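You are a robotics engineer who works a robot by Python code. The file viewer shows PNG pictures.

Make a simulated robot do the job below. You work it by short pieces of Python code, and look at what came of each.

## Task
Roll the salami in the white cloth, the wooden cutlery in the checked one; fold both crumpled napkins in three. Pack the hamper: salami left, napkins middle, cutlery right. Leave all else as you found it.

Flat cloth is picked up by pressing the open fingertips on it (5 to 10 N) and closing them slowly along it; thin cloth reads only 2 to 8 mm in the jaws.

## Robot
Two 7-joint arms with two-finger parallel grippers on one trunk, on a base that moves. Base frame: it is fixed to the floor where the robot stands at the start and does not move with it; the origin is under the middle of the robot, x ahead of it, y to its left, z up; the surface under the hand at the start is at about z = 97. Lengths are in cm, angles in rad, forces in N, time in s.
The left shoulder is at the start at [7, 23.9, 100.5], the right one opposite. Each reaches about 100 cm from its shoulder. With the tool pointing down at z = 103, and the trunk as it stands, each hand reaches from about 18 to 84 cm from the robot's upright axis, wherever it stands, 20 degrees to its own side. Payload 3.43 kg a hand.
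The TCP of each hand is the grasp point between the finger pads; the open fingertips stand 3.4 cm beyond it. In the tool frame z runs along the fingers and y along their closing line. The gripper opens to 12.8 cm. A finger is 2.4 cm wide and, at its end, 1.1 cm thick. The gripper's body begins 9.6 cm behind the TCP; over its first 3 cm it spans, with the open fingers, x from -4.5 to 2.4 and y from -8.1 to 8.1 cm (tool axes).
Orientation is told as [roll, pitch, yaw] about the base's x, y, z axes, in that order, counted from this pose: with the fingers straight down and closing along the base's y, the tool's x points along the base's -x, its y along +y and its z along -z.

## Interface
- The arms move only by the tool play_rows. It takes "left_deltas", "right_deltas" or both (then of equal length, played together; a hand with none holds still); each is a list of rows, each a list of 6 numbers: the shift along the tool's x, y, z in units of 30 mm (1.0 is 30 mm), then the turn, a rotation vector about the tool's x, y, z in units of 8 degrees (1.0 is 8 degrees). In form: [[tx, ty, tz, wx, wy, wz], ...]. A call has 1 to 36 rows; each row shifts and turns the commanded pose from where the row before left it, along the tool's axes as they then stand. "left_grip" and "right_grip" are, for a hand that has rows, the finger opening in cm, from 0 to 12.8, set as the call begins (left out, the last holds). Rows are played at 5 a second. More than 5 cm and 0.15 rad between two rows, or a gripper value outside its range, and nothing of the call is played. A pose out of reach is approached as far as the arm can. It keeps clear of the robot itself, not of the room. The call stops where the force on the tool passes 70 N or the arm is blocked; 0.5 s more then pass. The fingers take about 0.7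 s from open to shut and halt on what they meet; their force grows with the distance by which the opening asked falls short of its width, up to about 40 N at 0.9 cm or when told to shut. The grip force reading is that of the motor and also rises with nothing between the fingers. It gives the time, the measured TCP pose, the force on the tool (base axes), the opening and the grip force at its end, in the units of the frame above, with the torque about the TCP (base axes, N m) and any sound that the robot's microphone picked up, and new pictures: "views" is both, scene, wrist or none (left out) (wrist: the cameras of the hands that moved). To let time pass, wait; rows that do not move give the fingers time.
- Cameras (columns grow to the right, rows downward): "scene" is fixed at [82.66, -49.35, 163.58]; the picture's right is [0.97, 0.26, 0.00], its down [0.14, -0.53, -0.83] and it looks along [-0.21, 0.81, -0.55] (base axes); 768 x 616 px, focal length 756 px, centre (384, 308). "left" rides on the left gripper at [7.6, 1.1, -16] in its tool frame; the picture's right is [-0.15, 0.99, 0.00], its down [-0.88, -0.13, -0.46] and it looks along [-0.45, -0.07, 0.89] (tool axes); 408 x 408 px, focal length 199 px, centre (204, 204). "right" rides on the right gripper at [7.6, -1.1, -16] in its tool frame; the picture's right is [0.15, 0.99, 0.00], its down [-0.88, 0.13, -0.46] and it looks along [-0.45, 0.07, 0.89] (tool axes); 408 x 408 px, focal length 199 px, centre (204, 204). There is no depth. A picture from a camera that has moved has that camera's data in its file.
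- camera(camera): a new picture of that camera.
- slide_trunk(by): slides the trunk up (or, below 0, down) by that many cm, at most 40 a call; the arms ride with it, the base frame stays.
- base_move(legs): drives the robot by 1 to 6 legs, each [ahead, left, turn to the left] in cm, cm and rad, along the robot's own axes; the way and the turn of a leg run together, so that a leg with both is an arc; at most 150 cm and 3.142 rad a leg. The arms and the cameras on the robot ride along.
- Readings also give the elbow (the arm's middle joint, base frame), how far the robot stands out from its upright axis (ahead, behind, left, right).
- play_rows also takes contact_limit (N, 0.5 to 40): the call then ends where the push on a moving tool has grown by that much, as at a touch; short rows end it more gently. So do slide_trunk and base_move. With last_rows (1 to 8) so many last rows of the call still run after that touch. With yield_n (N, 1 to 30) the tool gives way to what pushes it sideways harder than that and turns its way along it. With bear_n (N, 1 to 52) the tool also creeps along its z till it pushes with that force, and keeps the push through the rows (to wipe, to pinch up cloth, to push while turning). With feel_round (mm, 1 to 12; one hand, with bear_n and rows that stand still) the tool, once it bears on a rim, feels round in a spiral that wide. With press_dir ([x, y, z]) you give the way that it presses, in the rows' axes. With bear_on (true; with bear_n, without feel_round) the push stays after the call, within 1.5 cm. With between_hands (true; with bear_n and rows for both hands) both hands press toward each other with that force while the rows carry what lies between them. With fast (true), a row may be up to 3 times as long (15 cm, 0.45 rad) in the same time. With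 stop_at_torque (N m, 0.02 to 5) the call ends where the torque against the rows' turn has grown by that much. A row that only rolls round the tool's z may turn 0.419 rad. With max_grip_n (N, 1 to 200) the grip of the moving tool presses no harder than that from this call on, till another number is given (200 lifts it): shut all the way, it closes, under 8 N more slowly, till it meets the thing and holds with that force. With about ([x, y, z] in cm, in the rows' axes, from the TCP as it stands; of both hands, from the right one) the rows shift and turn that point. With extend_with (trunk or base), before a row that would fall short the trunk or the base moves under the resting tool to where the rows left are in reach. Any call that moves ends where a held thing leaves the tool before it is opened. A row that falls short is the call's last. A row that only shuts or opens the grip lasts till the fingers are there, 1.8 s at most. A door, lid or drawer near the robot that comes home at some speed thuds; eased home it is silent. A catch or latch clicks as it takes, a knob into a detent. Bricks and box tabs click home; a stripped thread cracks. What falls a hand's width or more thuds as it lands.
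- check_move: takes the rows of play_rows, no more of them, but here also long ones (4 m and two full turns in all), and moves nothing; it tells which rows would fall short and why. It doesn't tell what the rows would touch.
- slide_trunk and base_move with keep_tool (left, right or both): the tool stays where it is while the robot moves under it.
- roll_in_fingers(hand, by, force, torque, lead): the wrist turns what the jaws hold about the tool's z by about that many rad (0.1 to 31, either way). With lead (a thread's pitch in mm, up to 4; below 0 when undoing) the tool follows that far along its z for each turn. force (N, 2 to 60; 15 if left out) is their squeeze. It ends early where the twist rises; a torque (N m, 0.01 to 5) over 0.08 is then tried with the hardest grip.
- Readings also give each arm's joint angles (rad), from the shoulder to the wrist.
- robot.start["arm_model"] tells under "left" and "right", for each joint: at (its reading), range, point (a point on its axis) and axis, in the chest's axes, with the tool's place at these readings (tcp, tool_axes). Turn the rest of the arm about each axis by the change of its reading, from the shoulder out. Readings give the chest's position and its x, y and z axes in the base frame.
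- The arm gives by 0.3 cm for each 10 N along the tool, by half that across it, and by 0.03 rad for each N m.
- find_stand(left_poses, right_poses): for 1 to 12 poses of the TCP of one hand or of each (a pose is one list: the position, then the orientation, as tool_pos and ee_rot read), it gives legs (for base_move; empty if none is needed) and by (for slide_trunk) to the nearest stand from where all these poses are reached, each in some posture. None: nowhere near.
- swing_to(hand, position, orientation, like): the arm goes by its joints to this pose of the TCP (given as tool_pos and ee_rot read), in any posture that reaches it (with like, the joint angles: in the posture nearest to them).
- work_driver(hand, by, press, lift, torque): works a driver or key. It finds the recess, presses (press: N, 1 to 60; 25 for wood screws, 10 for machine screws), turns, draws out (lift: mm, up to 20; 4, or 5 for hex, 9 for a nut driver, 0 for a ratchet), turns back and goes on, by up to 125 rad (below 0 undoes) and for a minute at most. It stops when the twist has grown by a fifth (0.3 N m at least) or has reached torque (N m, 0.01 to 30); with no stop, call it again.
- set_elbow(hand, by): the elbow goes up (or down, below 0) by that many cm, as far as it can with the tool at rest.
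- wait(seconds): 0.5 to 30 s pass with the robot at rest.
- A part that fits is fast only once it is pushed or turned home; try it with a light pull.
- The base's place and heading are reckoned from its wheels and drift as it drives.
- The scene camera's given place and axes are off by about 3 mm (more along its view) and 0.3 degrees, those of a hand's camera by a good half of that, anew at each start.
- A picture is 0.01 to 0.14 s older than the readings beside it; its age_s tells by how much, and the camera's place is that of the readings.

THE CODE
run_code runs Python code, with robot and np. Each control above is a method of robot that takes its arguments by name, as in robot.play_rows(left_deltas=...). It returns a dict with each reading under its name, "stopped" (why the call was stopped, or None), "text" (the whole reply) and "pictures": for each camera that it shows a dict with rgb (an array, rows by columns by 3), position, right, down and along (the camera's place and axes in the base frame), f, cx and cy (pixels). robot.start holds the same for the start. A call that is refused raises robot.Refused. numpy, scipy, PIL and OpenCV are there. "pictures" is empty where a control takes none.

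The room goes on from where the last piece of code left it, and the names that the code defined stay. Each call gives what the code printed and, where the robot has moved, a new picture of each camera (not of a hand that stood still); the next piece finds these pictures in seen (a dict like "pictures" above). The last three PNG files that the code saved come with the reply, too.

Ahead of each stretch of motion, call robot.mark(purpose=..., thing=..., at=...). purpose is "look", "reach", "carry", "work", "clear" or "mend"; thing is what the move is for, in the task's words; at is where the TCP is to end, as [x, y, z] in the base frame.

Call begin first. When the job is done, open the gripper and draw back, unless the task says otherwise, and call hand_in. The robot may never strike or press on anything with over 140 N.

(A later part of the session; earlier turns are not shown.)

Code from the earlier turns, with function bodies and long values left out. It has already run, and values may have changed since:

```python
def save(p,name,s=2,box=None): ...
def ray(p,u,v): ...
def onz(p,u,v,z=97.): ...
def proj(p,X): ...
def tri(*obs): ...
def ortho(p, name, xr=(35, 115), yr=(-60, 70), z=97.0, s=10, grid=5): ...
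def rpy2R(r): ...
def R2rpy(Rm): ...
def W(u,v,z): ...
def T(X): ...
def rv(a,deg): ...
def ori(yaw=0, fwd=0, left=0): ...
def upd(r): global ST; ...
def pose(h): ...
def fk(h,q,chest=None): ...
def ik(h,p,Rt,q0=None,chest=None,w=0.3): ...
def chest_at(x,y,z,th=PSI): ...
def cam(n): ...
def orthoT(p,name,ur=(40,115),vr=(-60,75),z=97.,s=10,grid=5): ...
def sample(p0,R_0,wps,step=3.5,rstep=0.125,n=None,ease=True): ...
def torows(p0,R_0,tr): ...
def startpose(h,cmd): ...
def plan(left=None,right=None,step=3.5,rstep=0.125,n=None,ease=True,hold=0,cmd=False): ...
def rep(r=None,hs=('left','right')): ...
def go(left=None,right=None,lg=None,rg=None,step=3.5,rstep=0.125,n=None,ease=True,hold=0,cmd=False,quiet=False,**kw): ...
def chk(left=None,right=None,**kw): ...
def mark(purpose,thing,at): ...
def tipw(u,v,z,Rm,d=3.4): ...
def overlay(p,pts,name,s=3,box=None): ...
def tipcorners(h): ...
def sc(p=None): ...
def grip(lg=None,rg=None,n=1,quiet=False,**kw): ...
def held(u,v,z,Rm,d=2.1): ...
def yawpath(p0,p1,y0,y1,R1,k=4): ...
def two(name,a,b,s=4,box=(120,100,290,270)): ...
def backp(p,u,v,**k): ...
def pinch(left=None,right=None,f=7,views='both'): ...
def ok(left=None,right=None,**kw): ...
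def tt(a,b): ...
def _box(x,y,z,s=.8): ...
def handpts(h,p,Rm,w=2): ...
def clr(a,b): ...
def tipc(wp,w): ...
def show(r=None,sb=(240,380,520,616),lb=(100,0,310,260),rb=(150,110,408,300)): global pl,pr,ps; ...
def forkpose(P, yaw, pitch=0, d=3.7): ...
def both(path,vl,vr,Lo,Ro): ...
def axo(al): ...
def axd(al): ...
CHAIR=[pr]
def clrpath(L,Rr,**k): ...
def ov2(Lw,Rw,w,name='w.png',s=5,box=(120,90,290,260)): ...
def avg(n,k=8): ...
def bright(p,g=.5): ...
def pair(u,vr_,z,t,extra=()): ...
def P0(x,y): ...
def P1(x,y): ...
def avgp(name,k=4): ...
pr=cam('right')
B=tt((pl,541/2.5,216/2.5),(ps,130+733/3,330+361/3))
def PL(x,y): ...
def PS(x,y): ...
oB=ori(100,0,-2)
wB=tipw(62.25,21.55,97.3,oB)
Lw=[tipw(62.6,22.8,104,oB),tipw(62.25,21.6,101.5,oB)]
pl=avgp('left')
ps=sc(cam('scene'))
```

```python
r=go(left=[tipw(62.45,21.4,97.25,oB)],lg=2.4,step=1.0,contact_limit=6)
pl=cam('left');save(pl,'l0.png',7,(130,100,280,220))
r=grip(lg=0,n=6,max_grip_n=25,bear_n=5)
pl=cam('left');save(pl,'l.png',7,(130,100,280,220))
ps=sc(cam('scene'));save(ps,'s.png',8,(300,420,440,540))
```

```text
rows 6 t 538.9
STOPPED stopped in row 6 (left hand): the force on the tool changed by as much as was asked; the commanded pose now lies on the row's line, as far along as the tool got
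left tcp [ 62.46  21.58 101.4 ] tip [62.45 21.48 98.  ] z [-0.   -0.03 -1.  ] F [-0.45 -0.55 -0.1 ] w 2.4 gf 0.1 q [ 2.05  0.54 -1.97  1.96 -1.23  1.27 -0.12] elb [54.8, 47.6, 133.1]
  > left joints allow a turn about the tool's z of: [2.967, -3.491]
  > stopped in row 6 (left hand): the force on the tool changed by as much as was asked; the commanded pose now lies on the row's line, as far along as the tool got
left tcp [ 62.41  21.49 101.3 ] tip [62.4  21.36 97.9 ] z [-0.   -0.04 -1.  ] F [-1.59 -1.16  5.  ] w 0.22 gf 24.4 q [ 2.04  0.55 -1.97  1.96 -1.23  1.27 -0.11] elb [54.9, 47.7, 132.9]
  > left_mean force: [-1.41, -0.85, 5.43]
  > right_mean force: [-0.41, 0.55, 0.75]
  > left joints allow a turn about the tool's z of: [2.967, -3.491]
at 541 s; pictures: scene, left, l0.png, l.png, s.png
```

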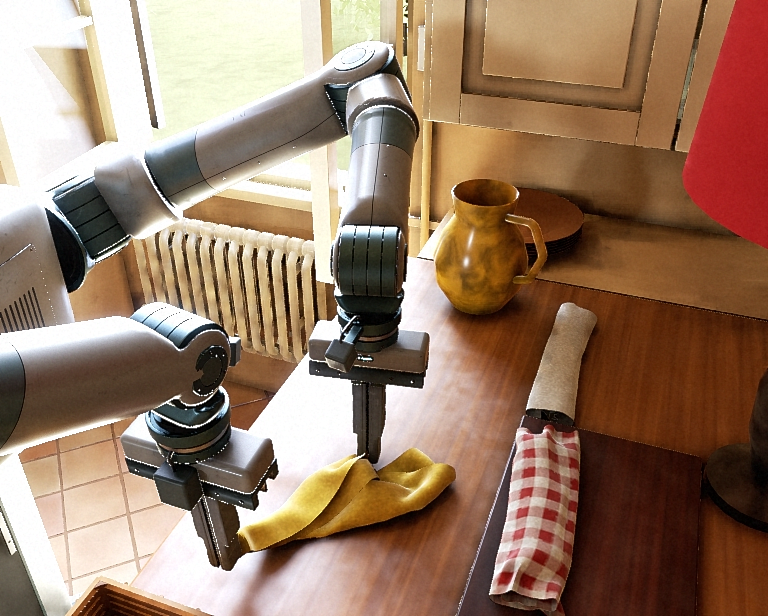

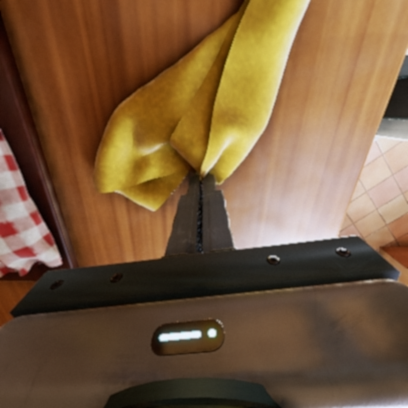

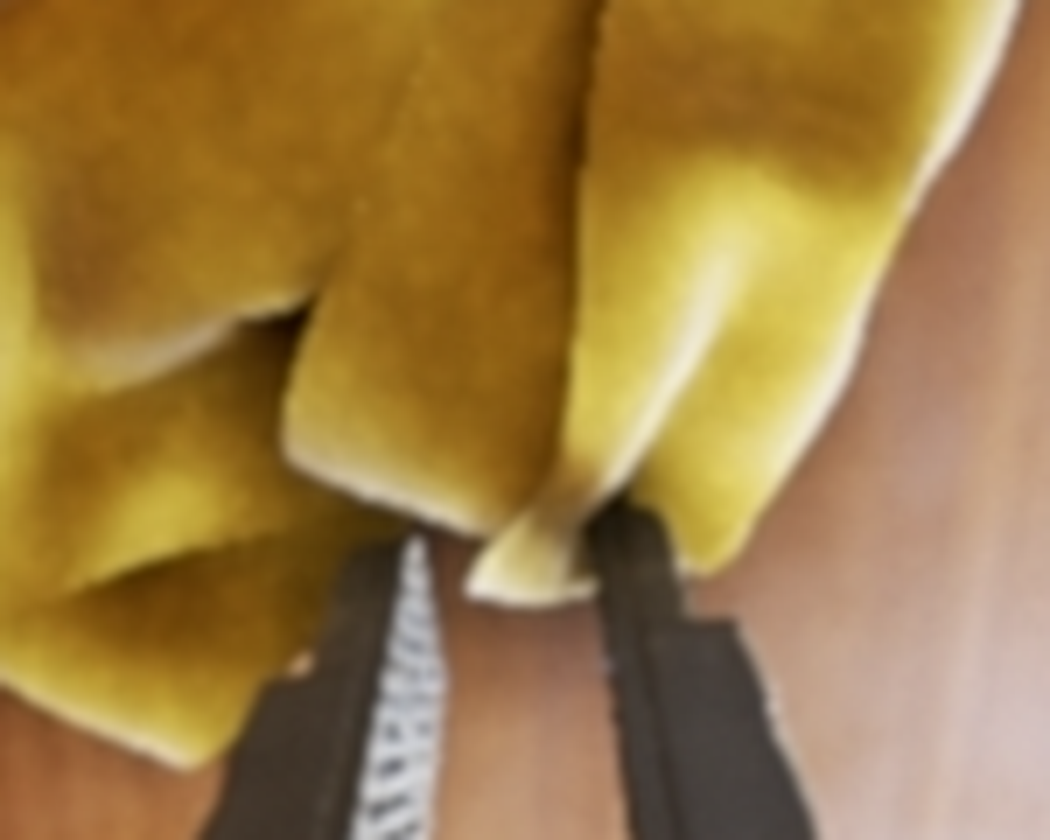

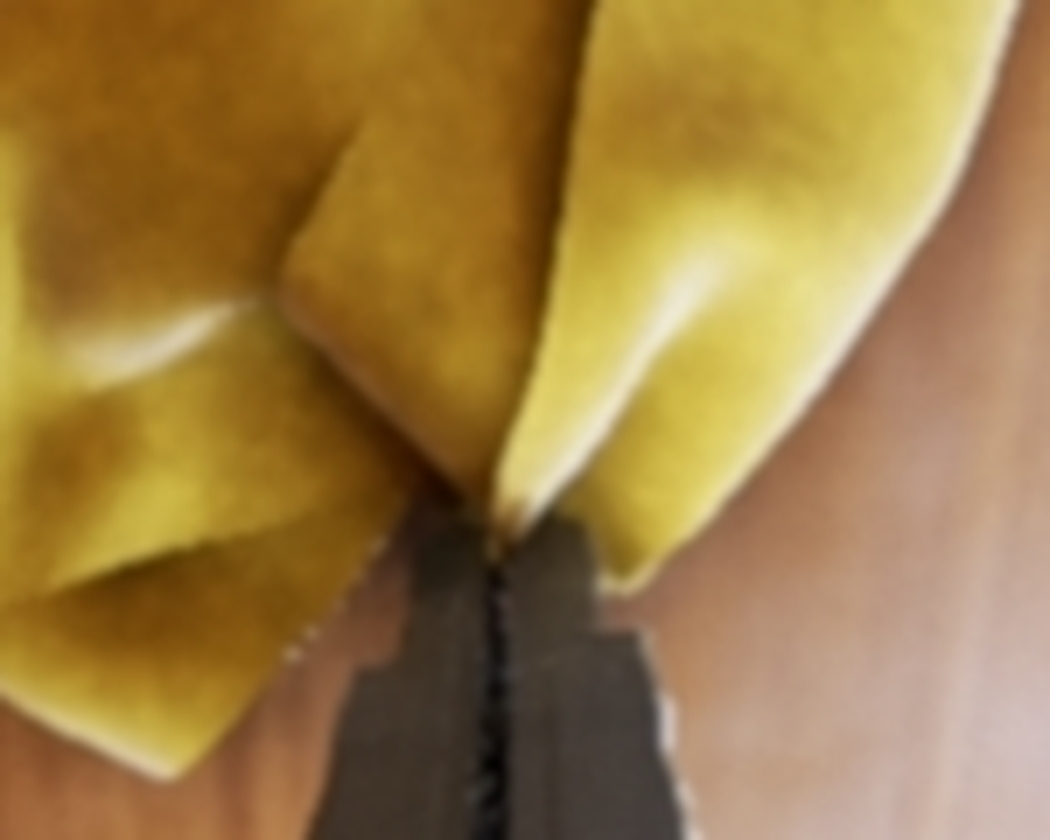

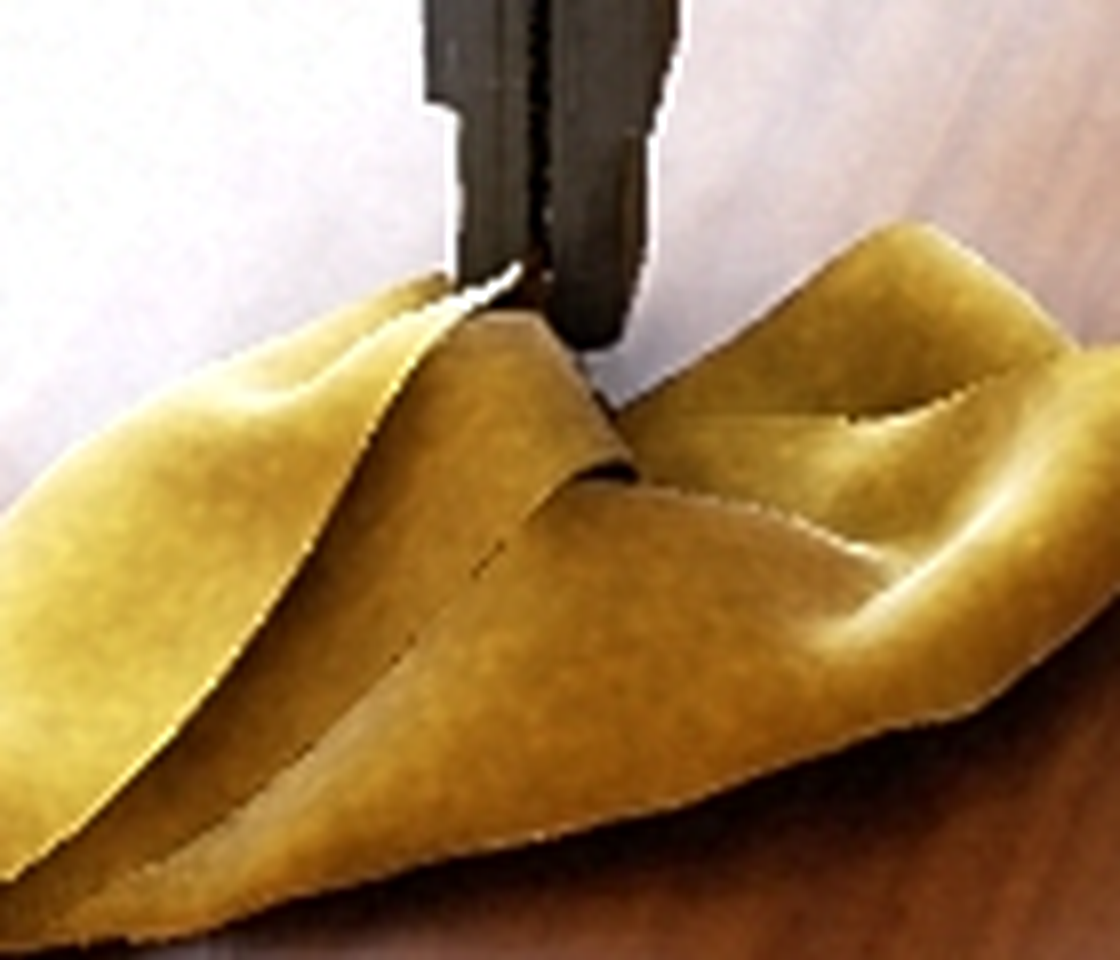

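```python
Lw=[tipw(61.5,24,105,ori(100,0,-2)),tipw(57,36,117,ori(94,0,-2)),tipw(53.5,47.5,125,ori(90,2,-2))]
Rw=[tipw(55.5,2,106,ori(-90,0,4)),tipw(54.5,13.4,117,ori(-90,0,5)),tipw(53.5,24.7,125,ori(-90,2,6))]
print([round(clr(a,b),1) for a,b in zip(Lw,Rw)],[np.linalg.norm((a[0]+a[1][:,2]*3.4)-(b[0]+b[1][:,2]*3.4)).round(1) for a,b in zip(Lw,Rw)])
mark('work','yellow napkin',Lw[-1][0])
if ok(Lw,Rw):
    r=go(left=Lw,right=Rw,step=2.8)
    r=upd(robot.wait(seconds=0.6))
pl=cam('left');pr=cam('right');ps=sc(cam('scene'))
two('h.png',pl,pr,2,(0,0,408,300));save(ps,'s.png',3,(200,130,520,480))
```

```text
[np.float64(3.8), np.float64(3.6), np.float64(4.3)] [np.float64(22.8), np.float64(22.7), np.float64(22.8)]
rows 16 t 545.6
left tcp [ 53.31  47.55 128.16] tip [ 53.41  47.44 124.76] z [ 0.03 -0.03 -1.  ] F [ 0.32 -1.17 -0.4 ] w 0.22 gf 24.8 q [ 2.55  1.03 -1.87  1.8  -0.95  1.94 -0.74] elb [36.5, 65.1, 136.8]
right tcp [ 53.39  24.43 128.39] tip [ 53.5   24.79 125.01] z [ 0.03  0.11 -0.99] F [-0.33  0.27  0.3 ] w 0.18 gf 24.5 q [ 2.46 -0.01 -1.75  1.42 -0.68  1.46 -0.23] elb [41.4, -15.0, 149.5]
  > left joints allow a turn about the tool's z of: [2.269, -3.491]
  > right joints allow a turn about the tool's z of: [3.142, -3.142]
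at 546 s; pictures: scene, right, left, h.png, s.png
```

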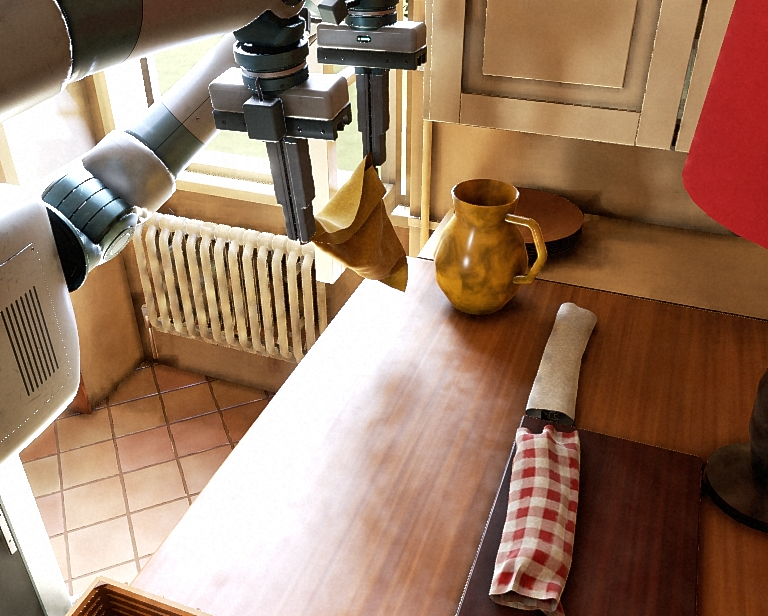

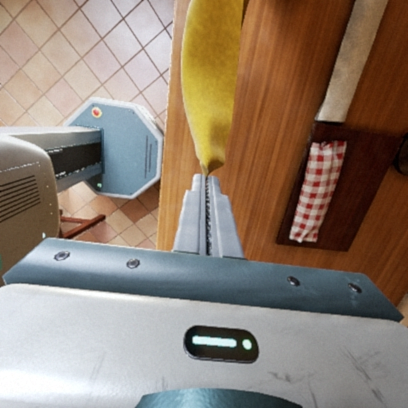

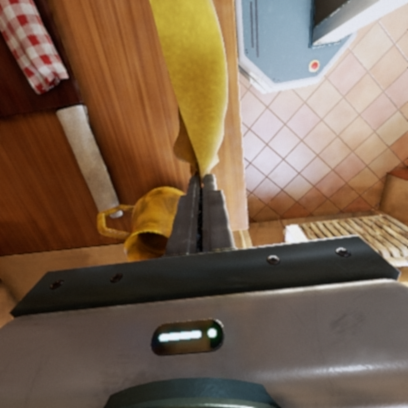

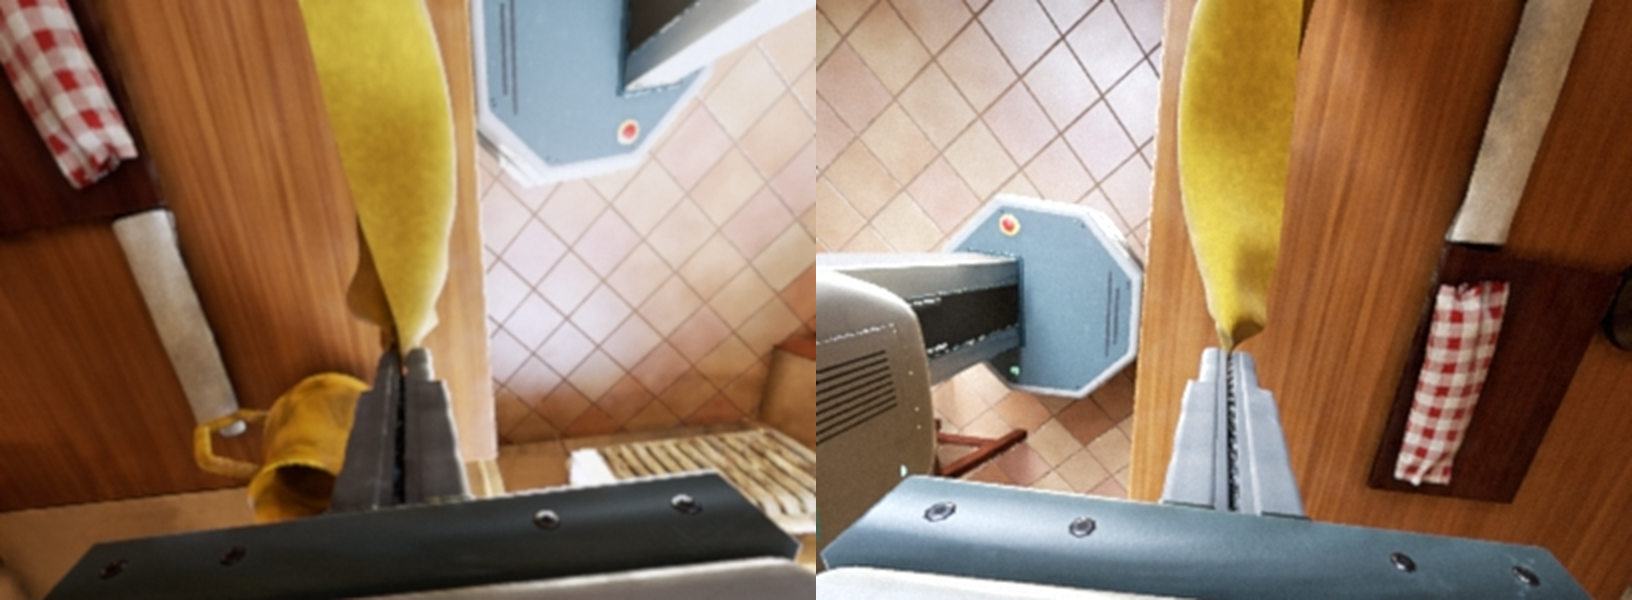

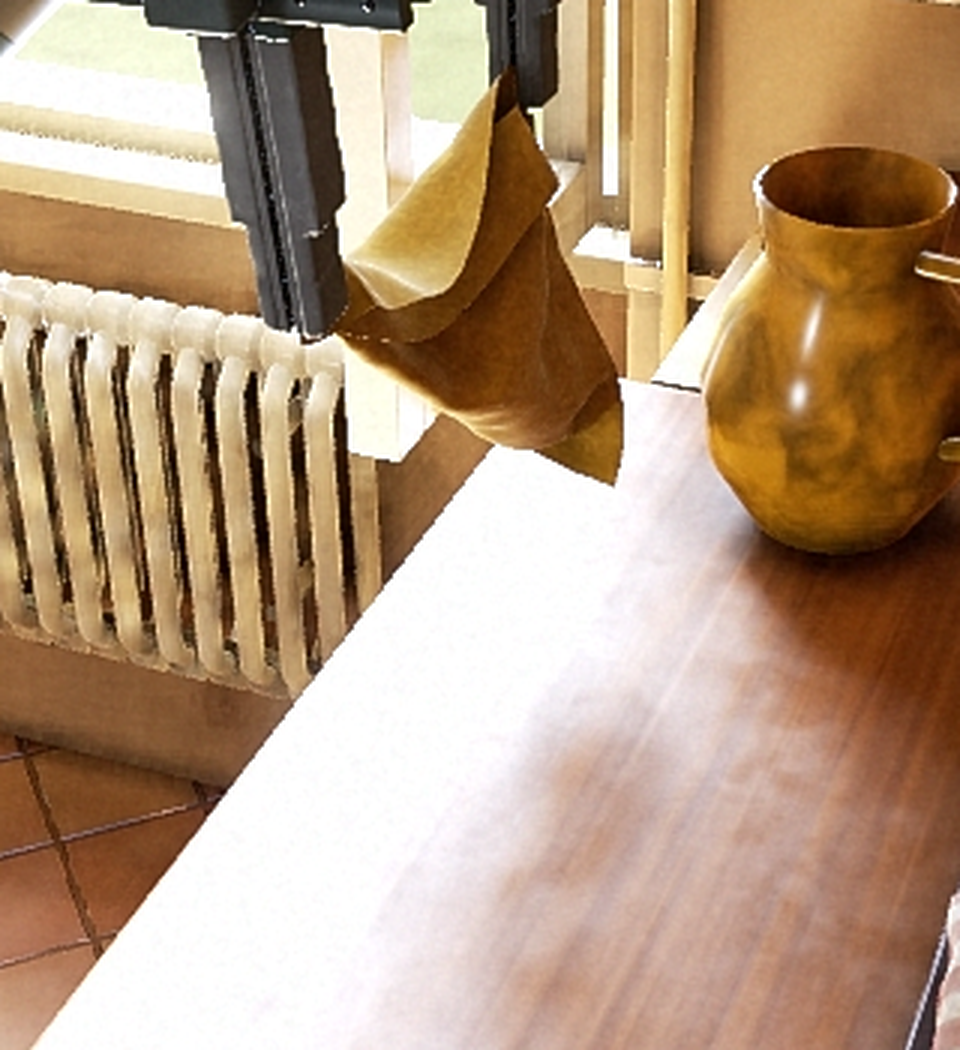

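```python
pl=avgp('left');ps=sc(avgp('scene'))
def gam(p,g):
    q=dict(p);q['rgb']=(255*(p['rgb']/255.)**g).astype(np.uint8);return q
save(gam(ps,0.6),'s.png',12,(335,130,415,225));save(gam(pl,0.7),'l.png',12,(165,120,240,210))
```

```text
at 546 s; pictures: s.png, l.png
```

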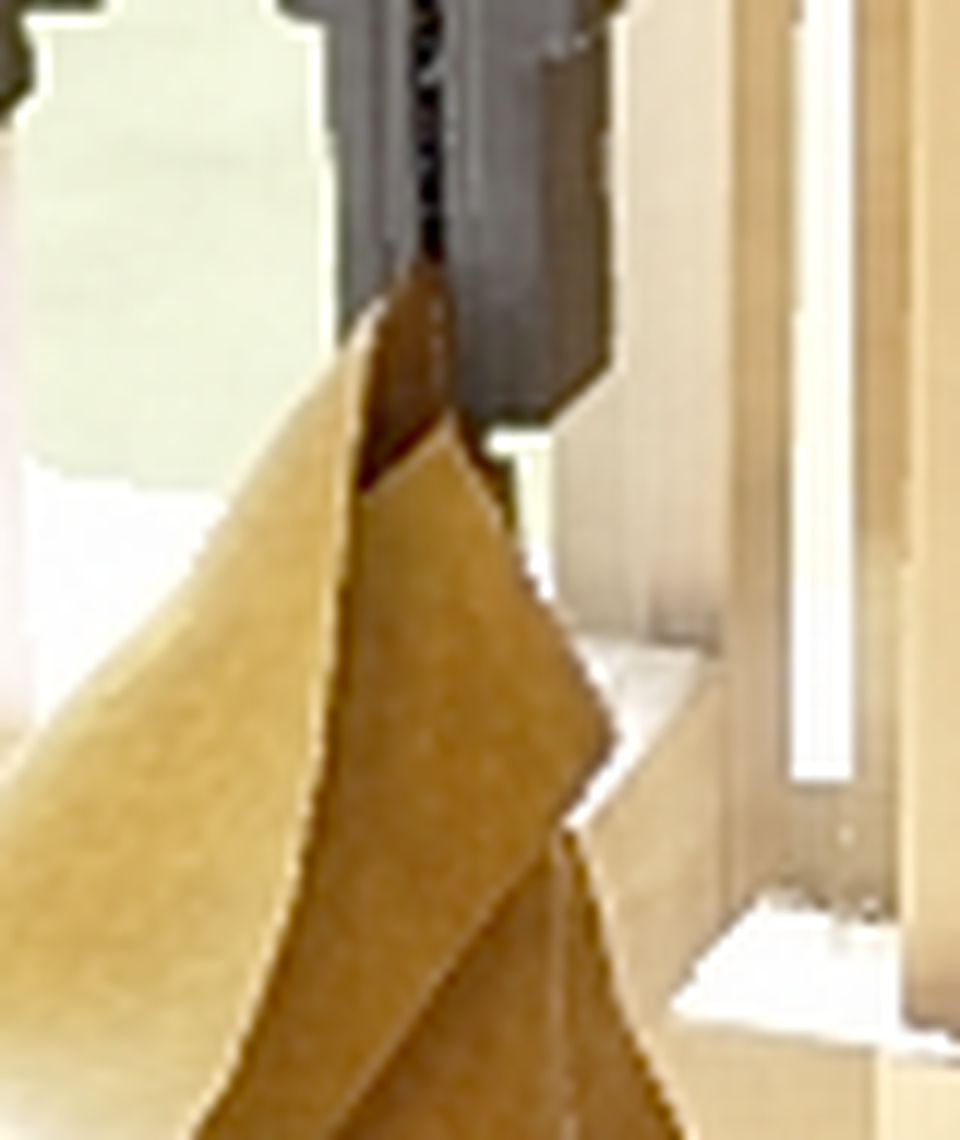

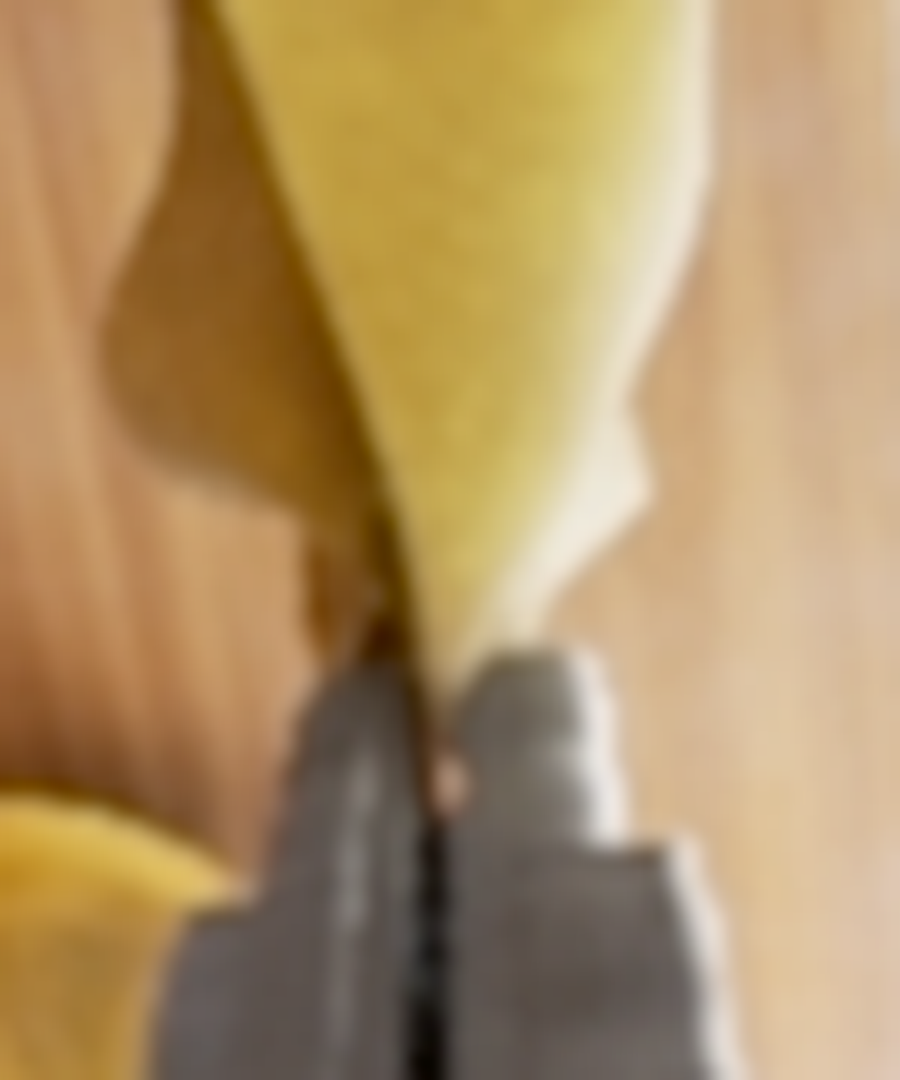

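```python
mark('mend','yellow napkin',tipw(53.5,22.5,125,ori(-90,2,6))[0])
r=go(left=[tipw(53.5,48.6,125,ori(90,2,-2))],right=[tipw(53.5,23.3,125,ori(-90,2,6))],n=8,ease=False,contact_limit=6)
pl=cam('left');pr=cam('right');ps=sc(cam('scene'))
two('h.png',pl,pr,2,(0,0,408,300));save(gam(ps,0.7),'s.png',3,(200,130,520,480))
```

```text
rows 8 t 548.5
left tcp [ 53.35  48.68 128.35] tip [ 53.48  48.57 124.95] z [ 0.04 -0.03 -1.  ] F [ 0.19 -1.89 -0.3 ] w 0.22 gf 24.2 q [ 2.55  1.04 -1.87  1.79 -0.97  1.96 -0.77] elb [36.2, 65.5, 136.3]
right tcp [ 53.46  22.99 128.36] tip [ 53.59  23.33 124.98] z [ 0.04  0.1  -0.99] F [-0.39  0.87  1.2 ] w 0.18 gf 24.8 q [ 2.46  0.02 -1.75  1.45 -0.69  1.46 -0.23] elb [41.3, -16.2, 149.7]
  > left joints allow a turn about the tool's z of: [2.269, -3.491]
  > right joints allow a turn about the tool's z of: [3.316, -3.142]
at 549 s; pictures: scene, right, left, h.png, s.png
```

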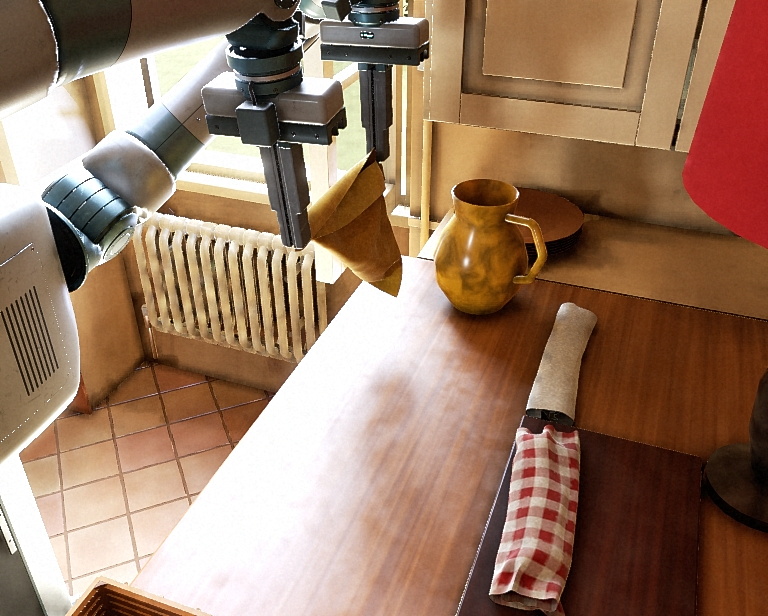

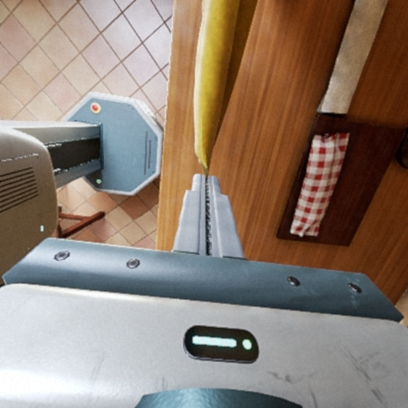

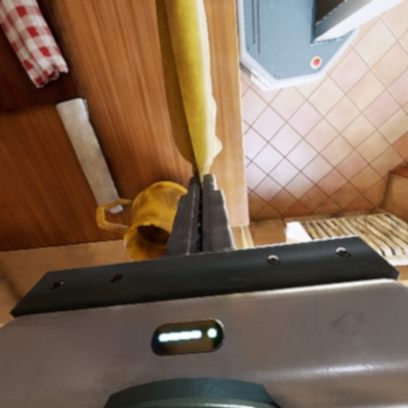

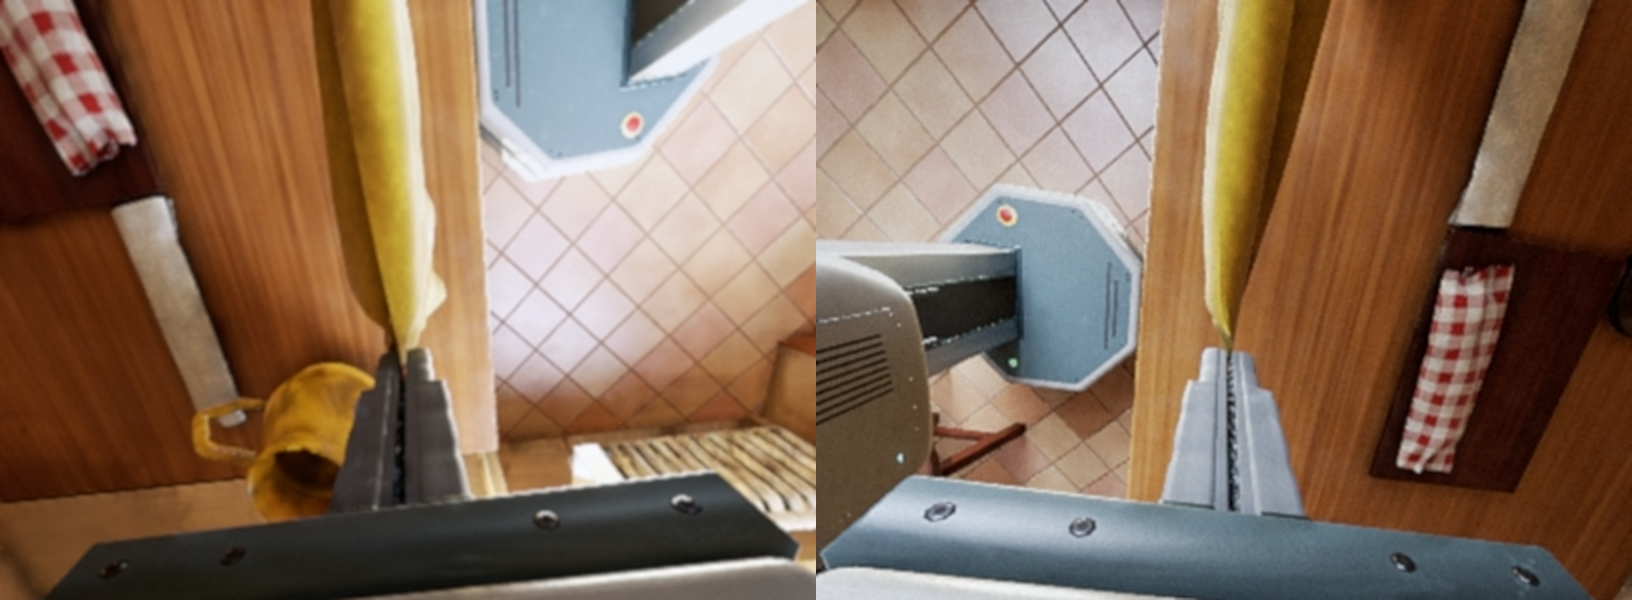

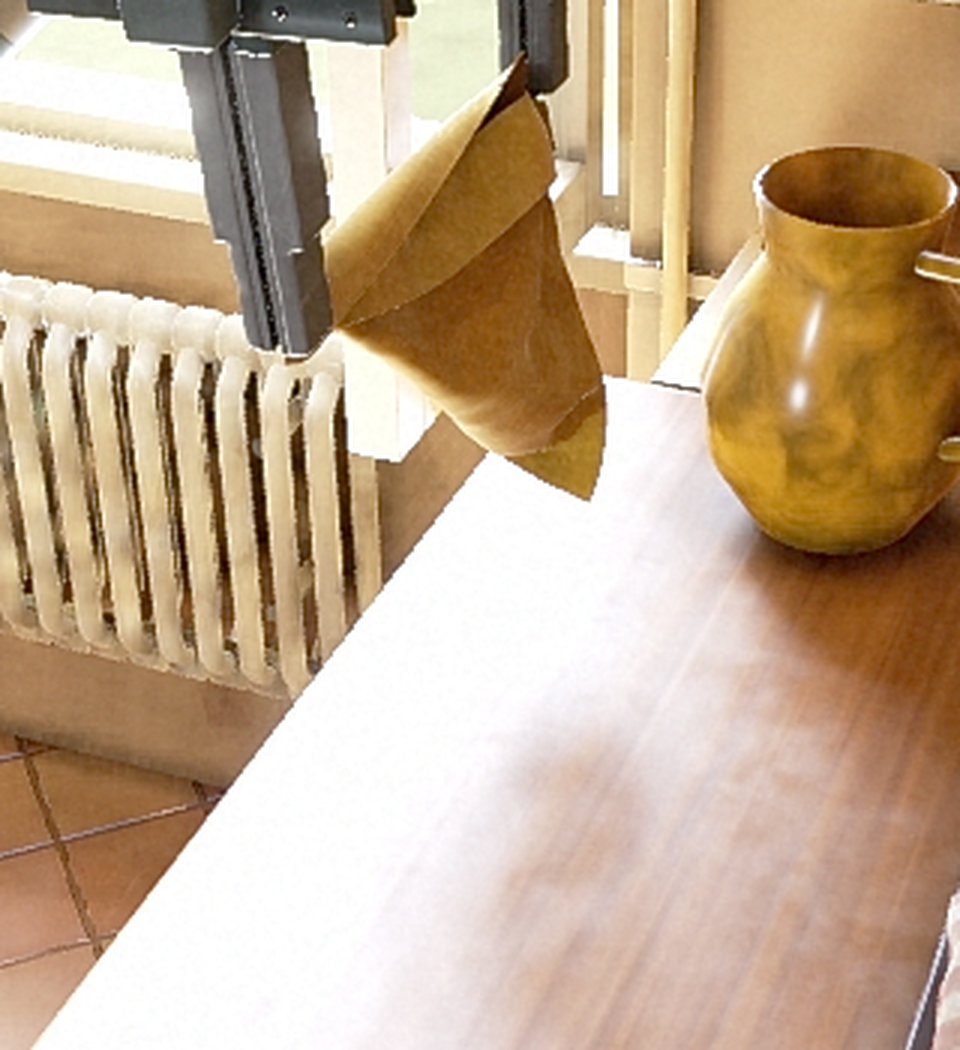

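```python
r=go(right=[tipw(53.5,21.0,125,ori(-90,2,6))],n=8,ease=False,contact_limit=6)
pl=cam('left');pr=cam('right');ps=sc(cam('scene'))
print(r['left_force'] if 'left_force' in r else r.keys())
two('h.png',pl,pr,2,(0,0,408,300));save(gam(ps,0.7),'s.png',5,(250,130,440,330))
```

```text
rows 8 t 550.5
STOPPED stopped in row 6 (right hand): the force on the tool changed by as much as was asked; the commanded pose now lies on the row's line, as far along as the tool got
right tcp [ 53.39  22.13 128.36] tip [ 53.51  22.51 124.98] z [ 0.04  0.11 -0.99] F [-0.66  3.55  0.7 ] w 0.18 gf 24.7 q [ 2.46  0.04 -1.75  1.48 -0.69  1.44 -0.21] elb [41.2, -17.5, 149.7]
  > right joints allow a turn about the tool's z of: [3.84, -3.142]
  > stopped in row 6 (right hand): the force on the tool changed by as much as was asked; the commanded pose now lies on the row's line, as far along as the tool got
[-0.3, -3.4, -0.5]
at 551 s; pictures: scene, right, h.png, s.png
```

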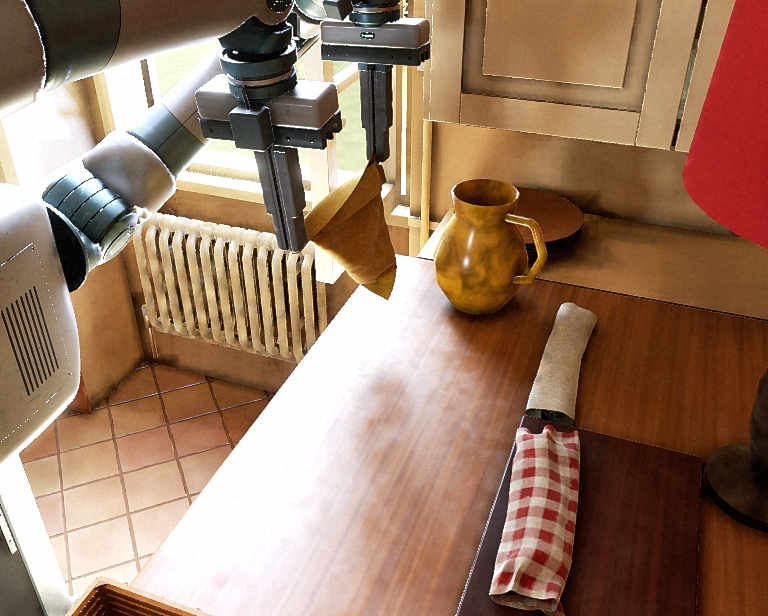

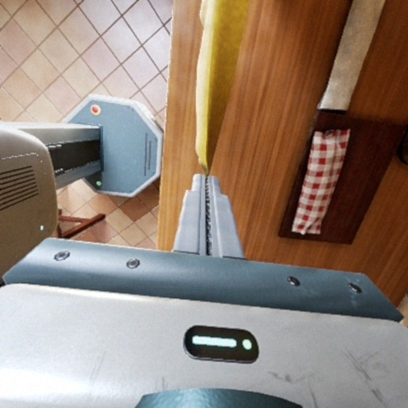

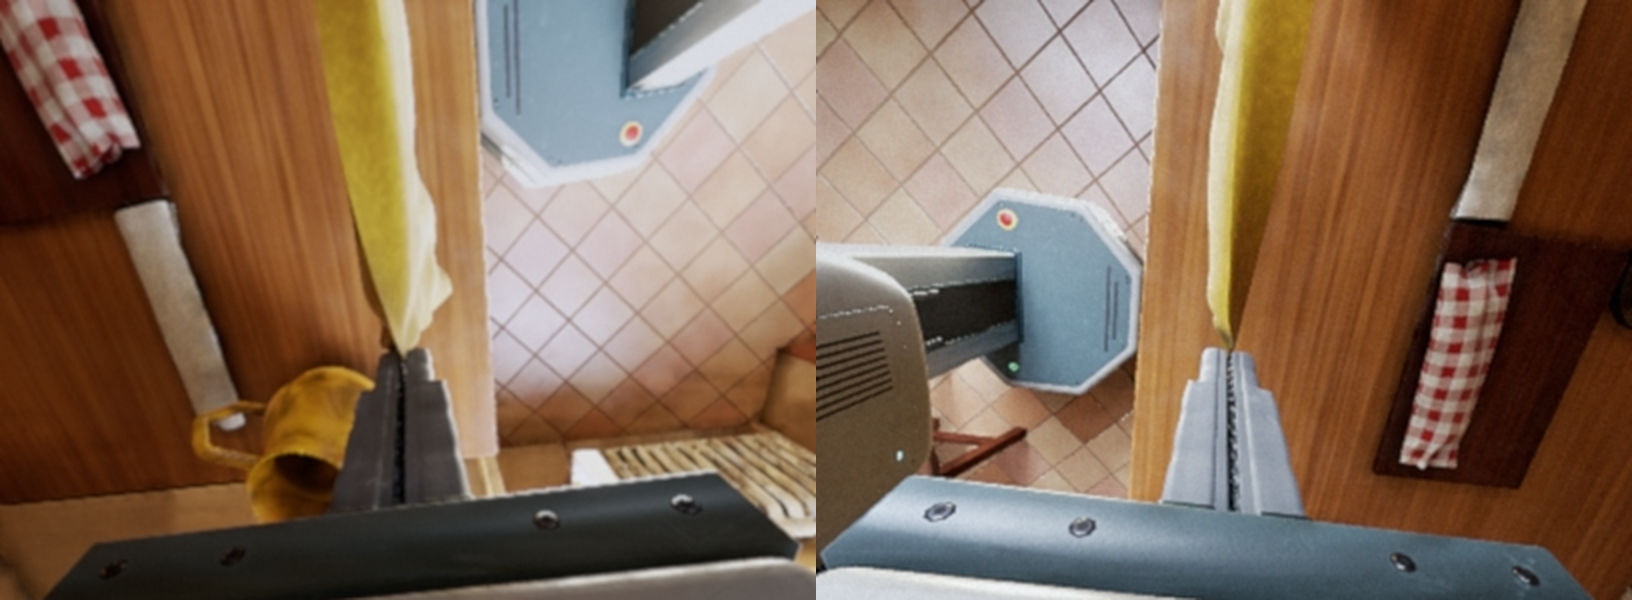

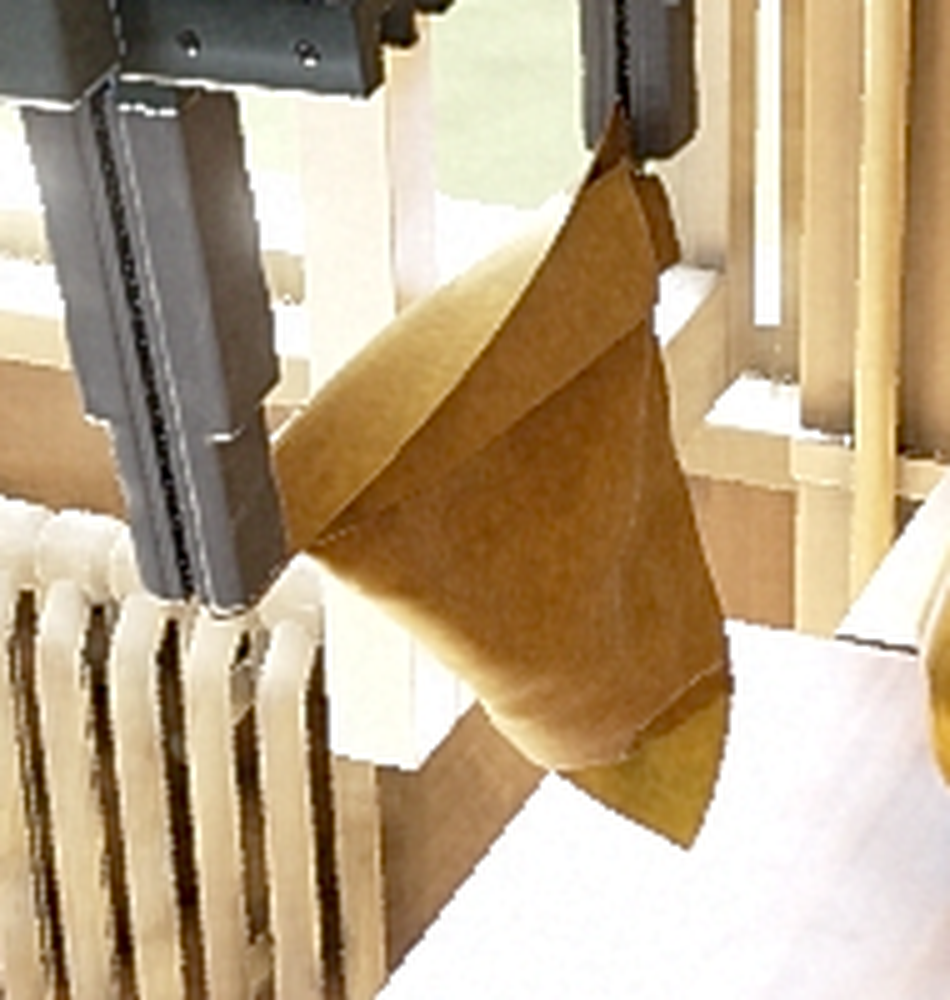

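```python
r=go(left=[tipw(53.5,49.5,125,ori(90,2,-2))],lg=0,max_grip_n=8,n=6,ease=False,contact_limit=6)
print(r['right_force'])
pl=cam('left');pr=cam('right');ps=sc(cam('scene'))
two('h.png',pl,pr,2,(0,0,408,300));save(gam(ps,0.7),'s.png',4,(250,130,440,420))
```

```text
rows 6 t 552.6
STOPPED stopped in row 6 (left hand): the force on the tool changed by as much as was asked; the commanded pose now lies on the row's line, as far along as the tool got
left tcp [ 53.4   49.17 128.46] tip [ 53.52  49.06 125.06] z [ 0.04 -0.03 -1.  ] F [ 0.03 -5.32 -0.1 ] w 0.22 gf 9.0 q [ 2.55  1.05 -1.86  1.78 -0.98  1.97 -0.78] elb [36.2, 65.6, 136.1]
  > left joints allow a turn about the tool's z of: [2.094, -3.665]
  > stopped in row 6 (left hand): the force on the tool changed by as much as was asked; the commanded pose now lies on the row's line, as far along as the tool got
[0.2, 4.6, 0.9]
at 553 s; pictures: scene, left, h.png, s.png
```

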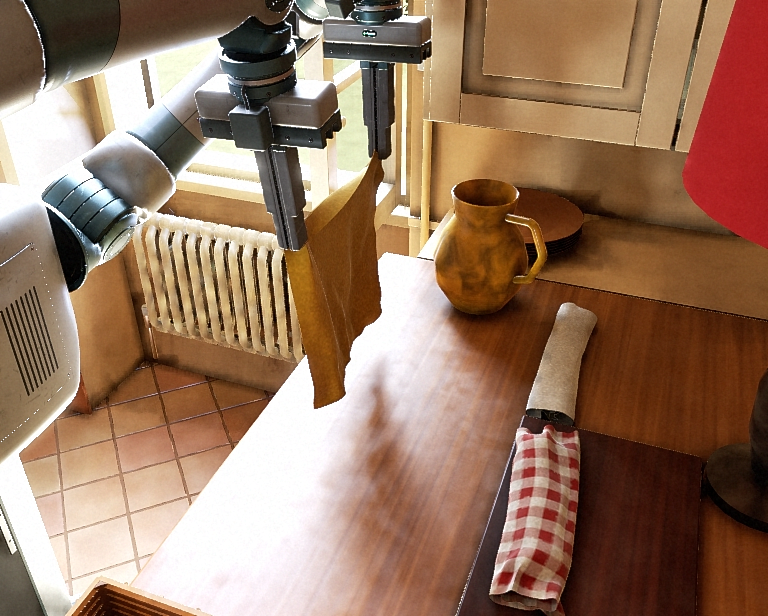

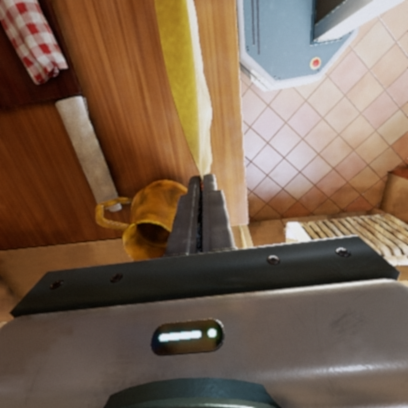

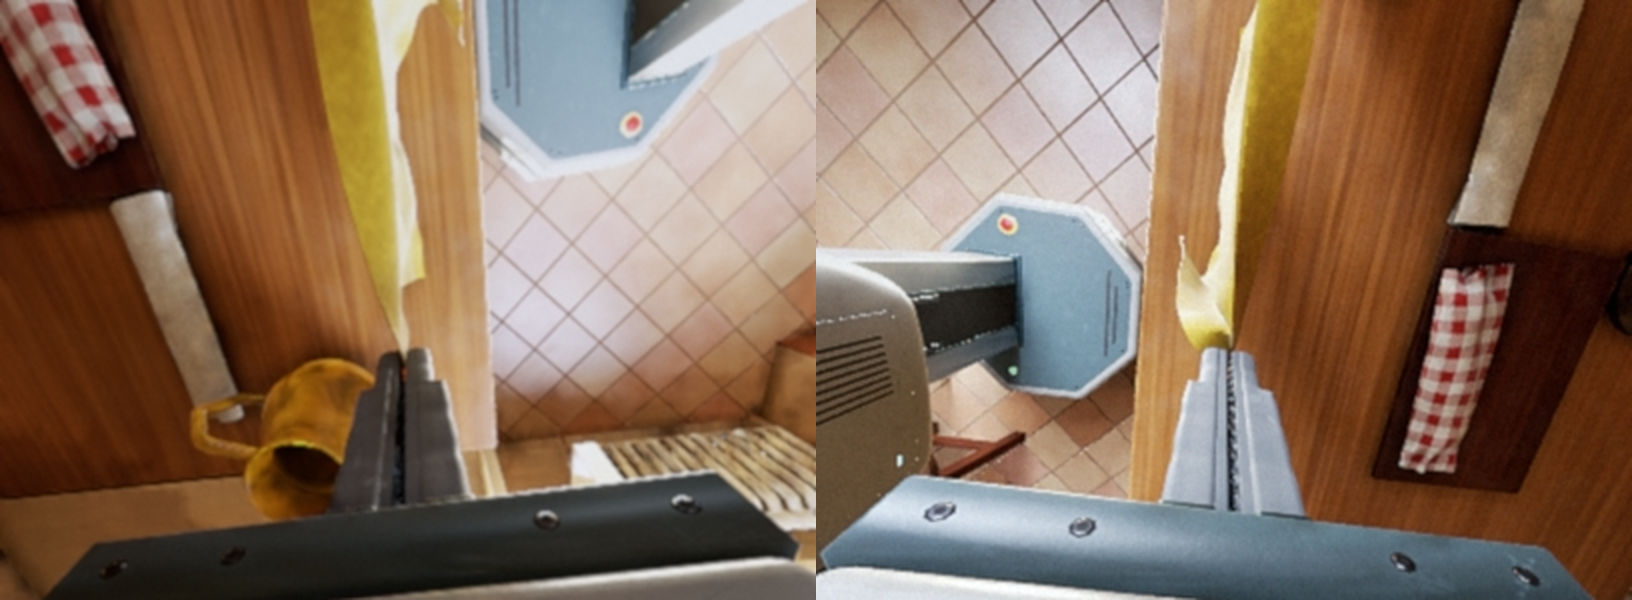

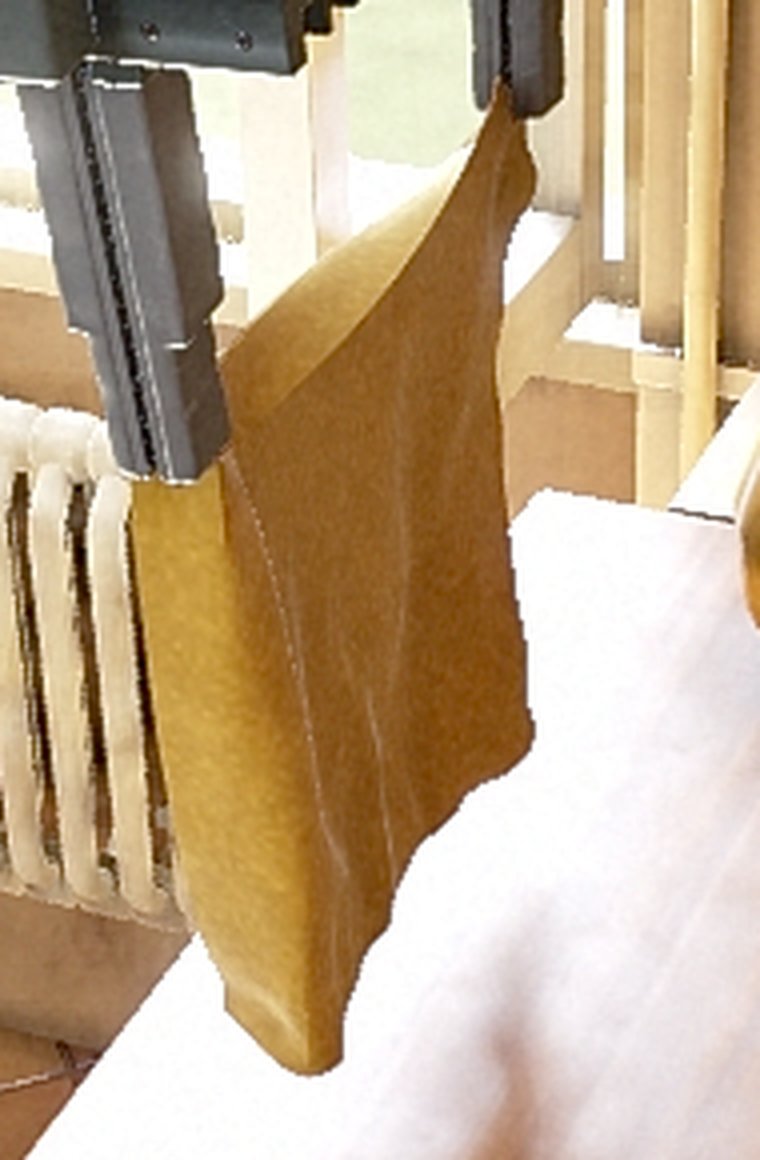

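```python
Lw=[tipw(52,49.0,125,ori(90,2,-3))];Rw=[tipw(52,23.3,125,ori(-86,2,-3))]
print(clr(Lw[0],Rw[0]))
mark('work','yellow napkin',Lw[-1][0])
if ok(Lw,Rw):
    r=go(left=Lw,right=Rw,lg=0,max_grip_n=22,n=6,hold=2)
pl=cam('left');pr=cam('right');ps=sc(cam('scene'))
two('h.png',pl,pr,2,(0,0,408,300));save(gam(ps,0.7),'s.png',4,(230,130,440,440))
```

```text
4.60813710652478
rows 8 t 554.7
left tcp [ 51.83  49.27 128.32] tip [ 51.96  49.11 124.93] z [ 0.04 -0.05 -1.  ] F [ 0.39 -0.87  0.3 ] w 0.2 gf 19.2 q [ 2.56  1.08 -1.85  1.82 -0.95  1.97 -0.75] elb [35.4, 66.4, 135.4]
right tcp [ 51.91  23.39 128.37] tip [ 52.03  23.2  124.98] z [ 0.03 -0.06 -1.  ] F [-0.43  0.26  0.5 ] w 0.18 gf 24.4 q [ 2.48 -0.07 -1.74  1.38 -0.69  1.61 -0.28] elb [40.8, -12.3, 149.8]
  > left_mean force: [0.35, -1.23, 0.43]
  > right_mean force: [-0.43, 0.38, 0.59]
  > left joints allow a turn about the tool's z of: [2.269, -3.84]
  > right joints allow a turn about the tool's z of: [2.618, -2.967]
at 555 s; pictures: scene, right, left, h.png, s.png
```

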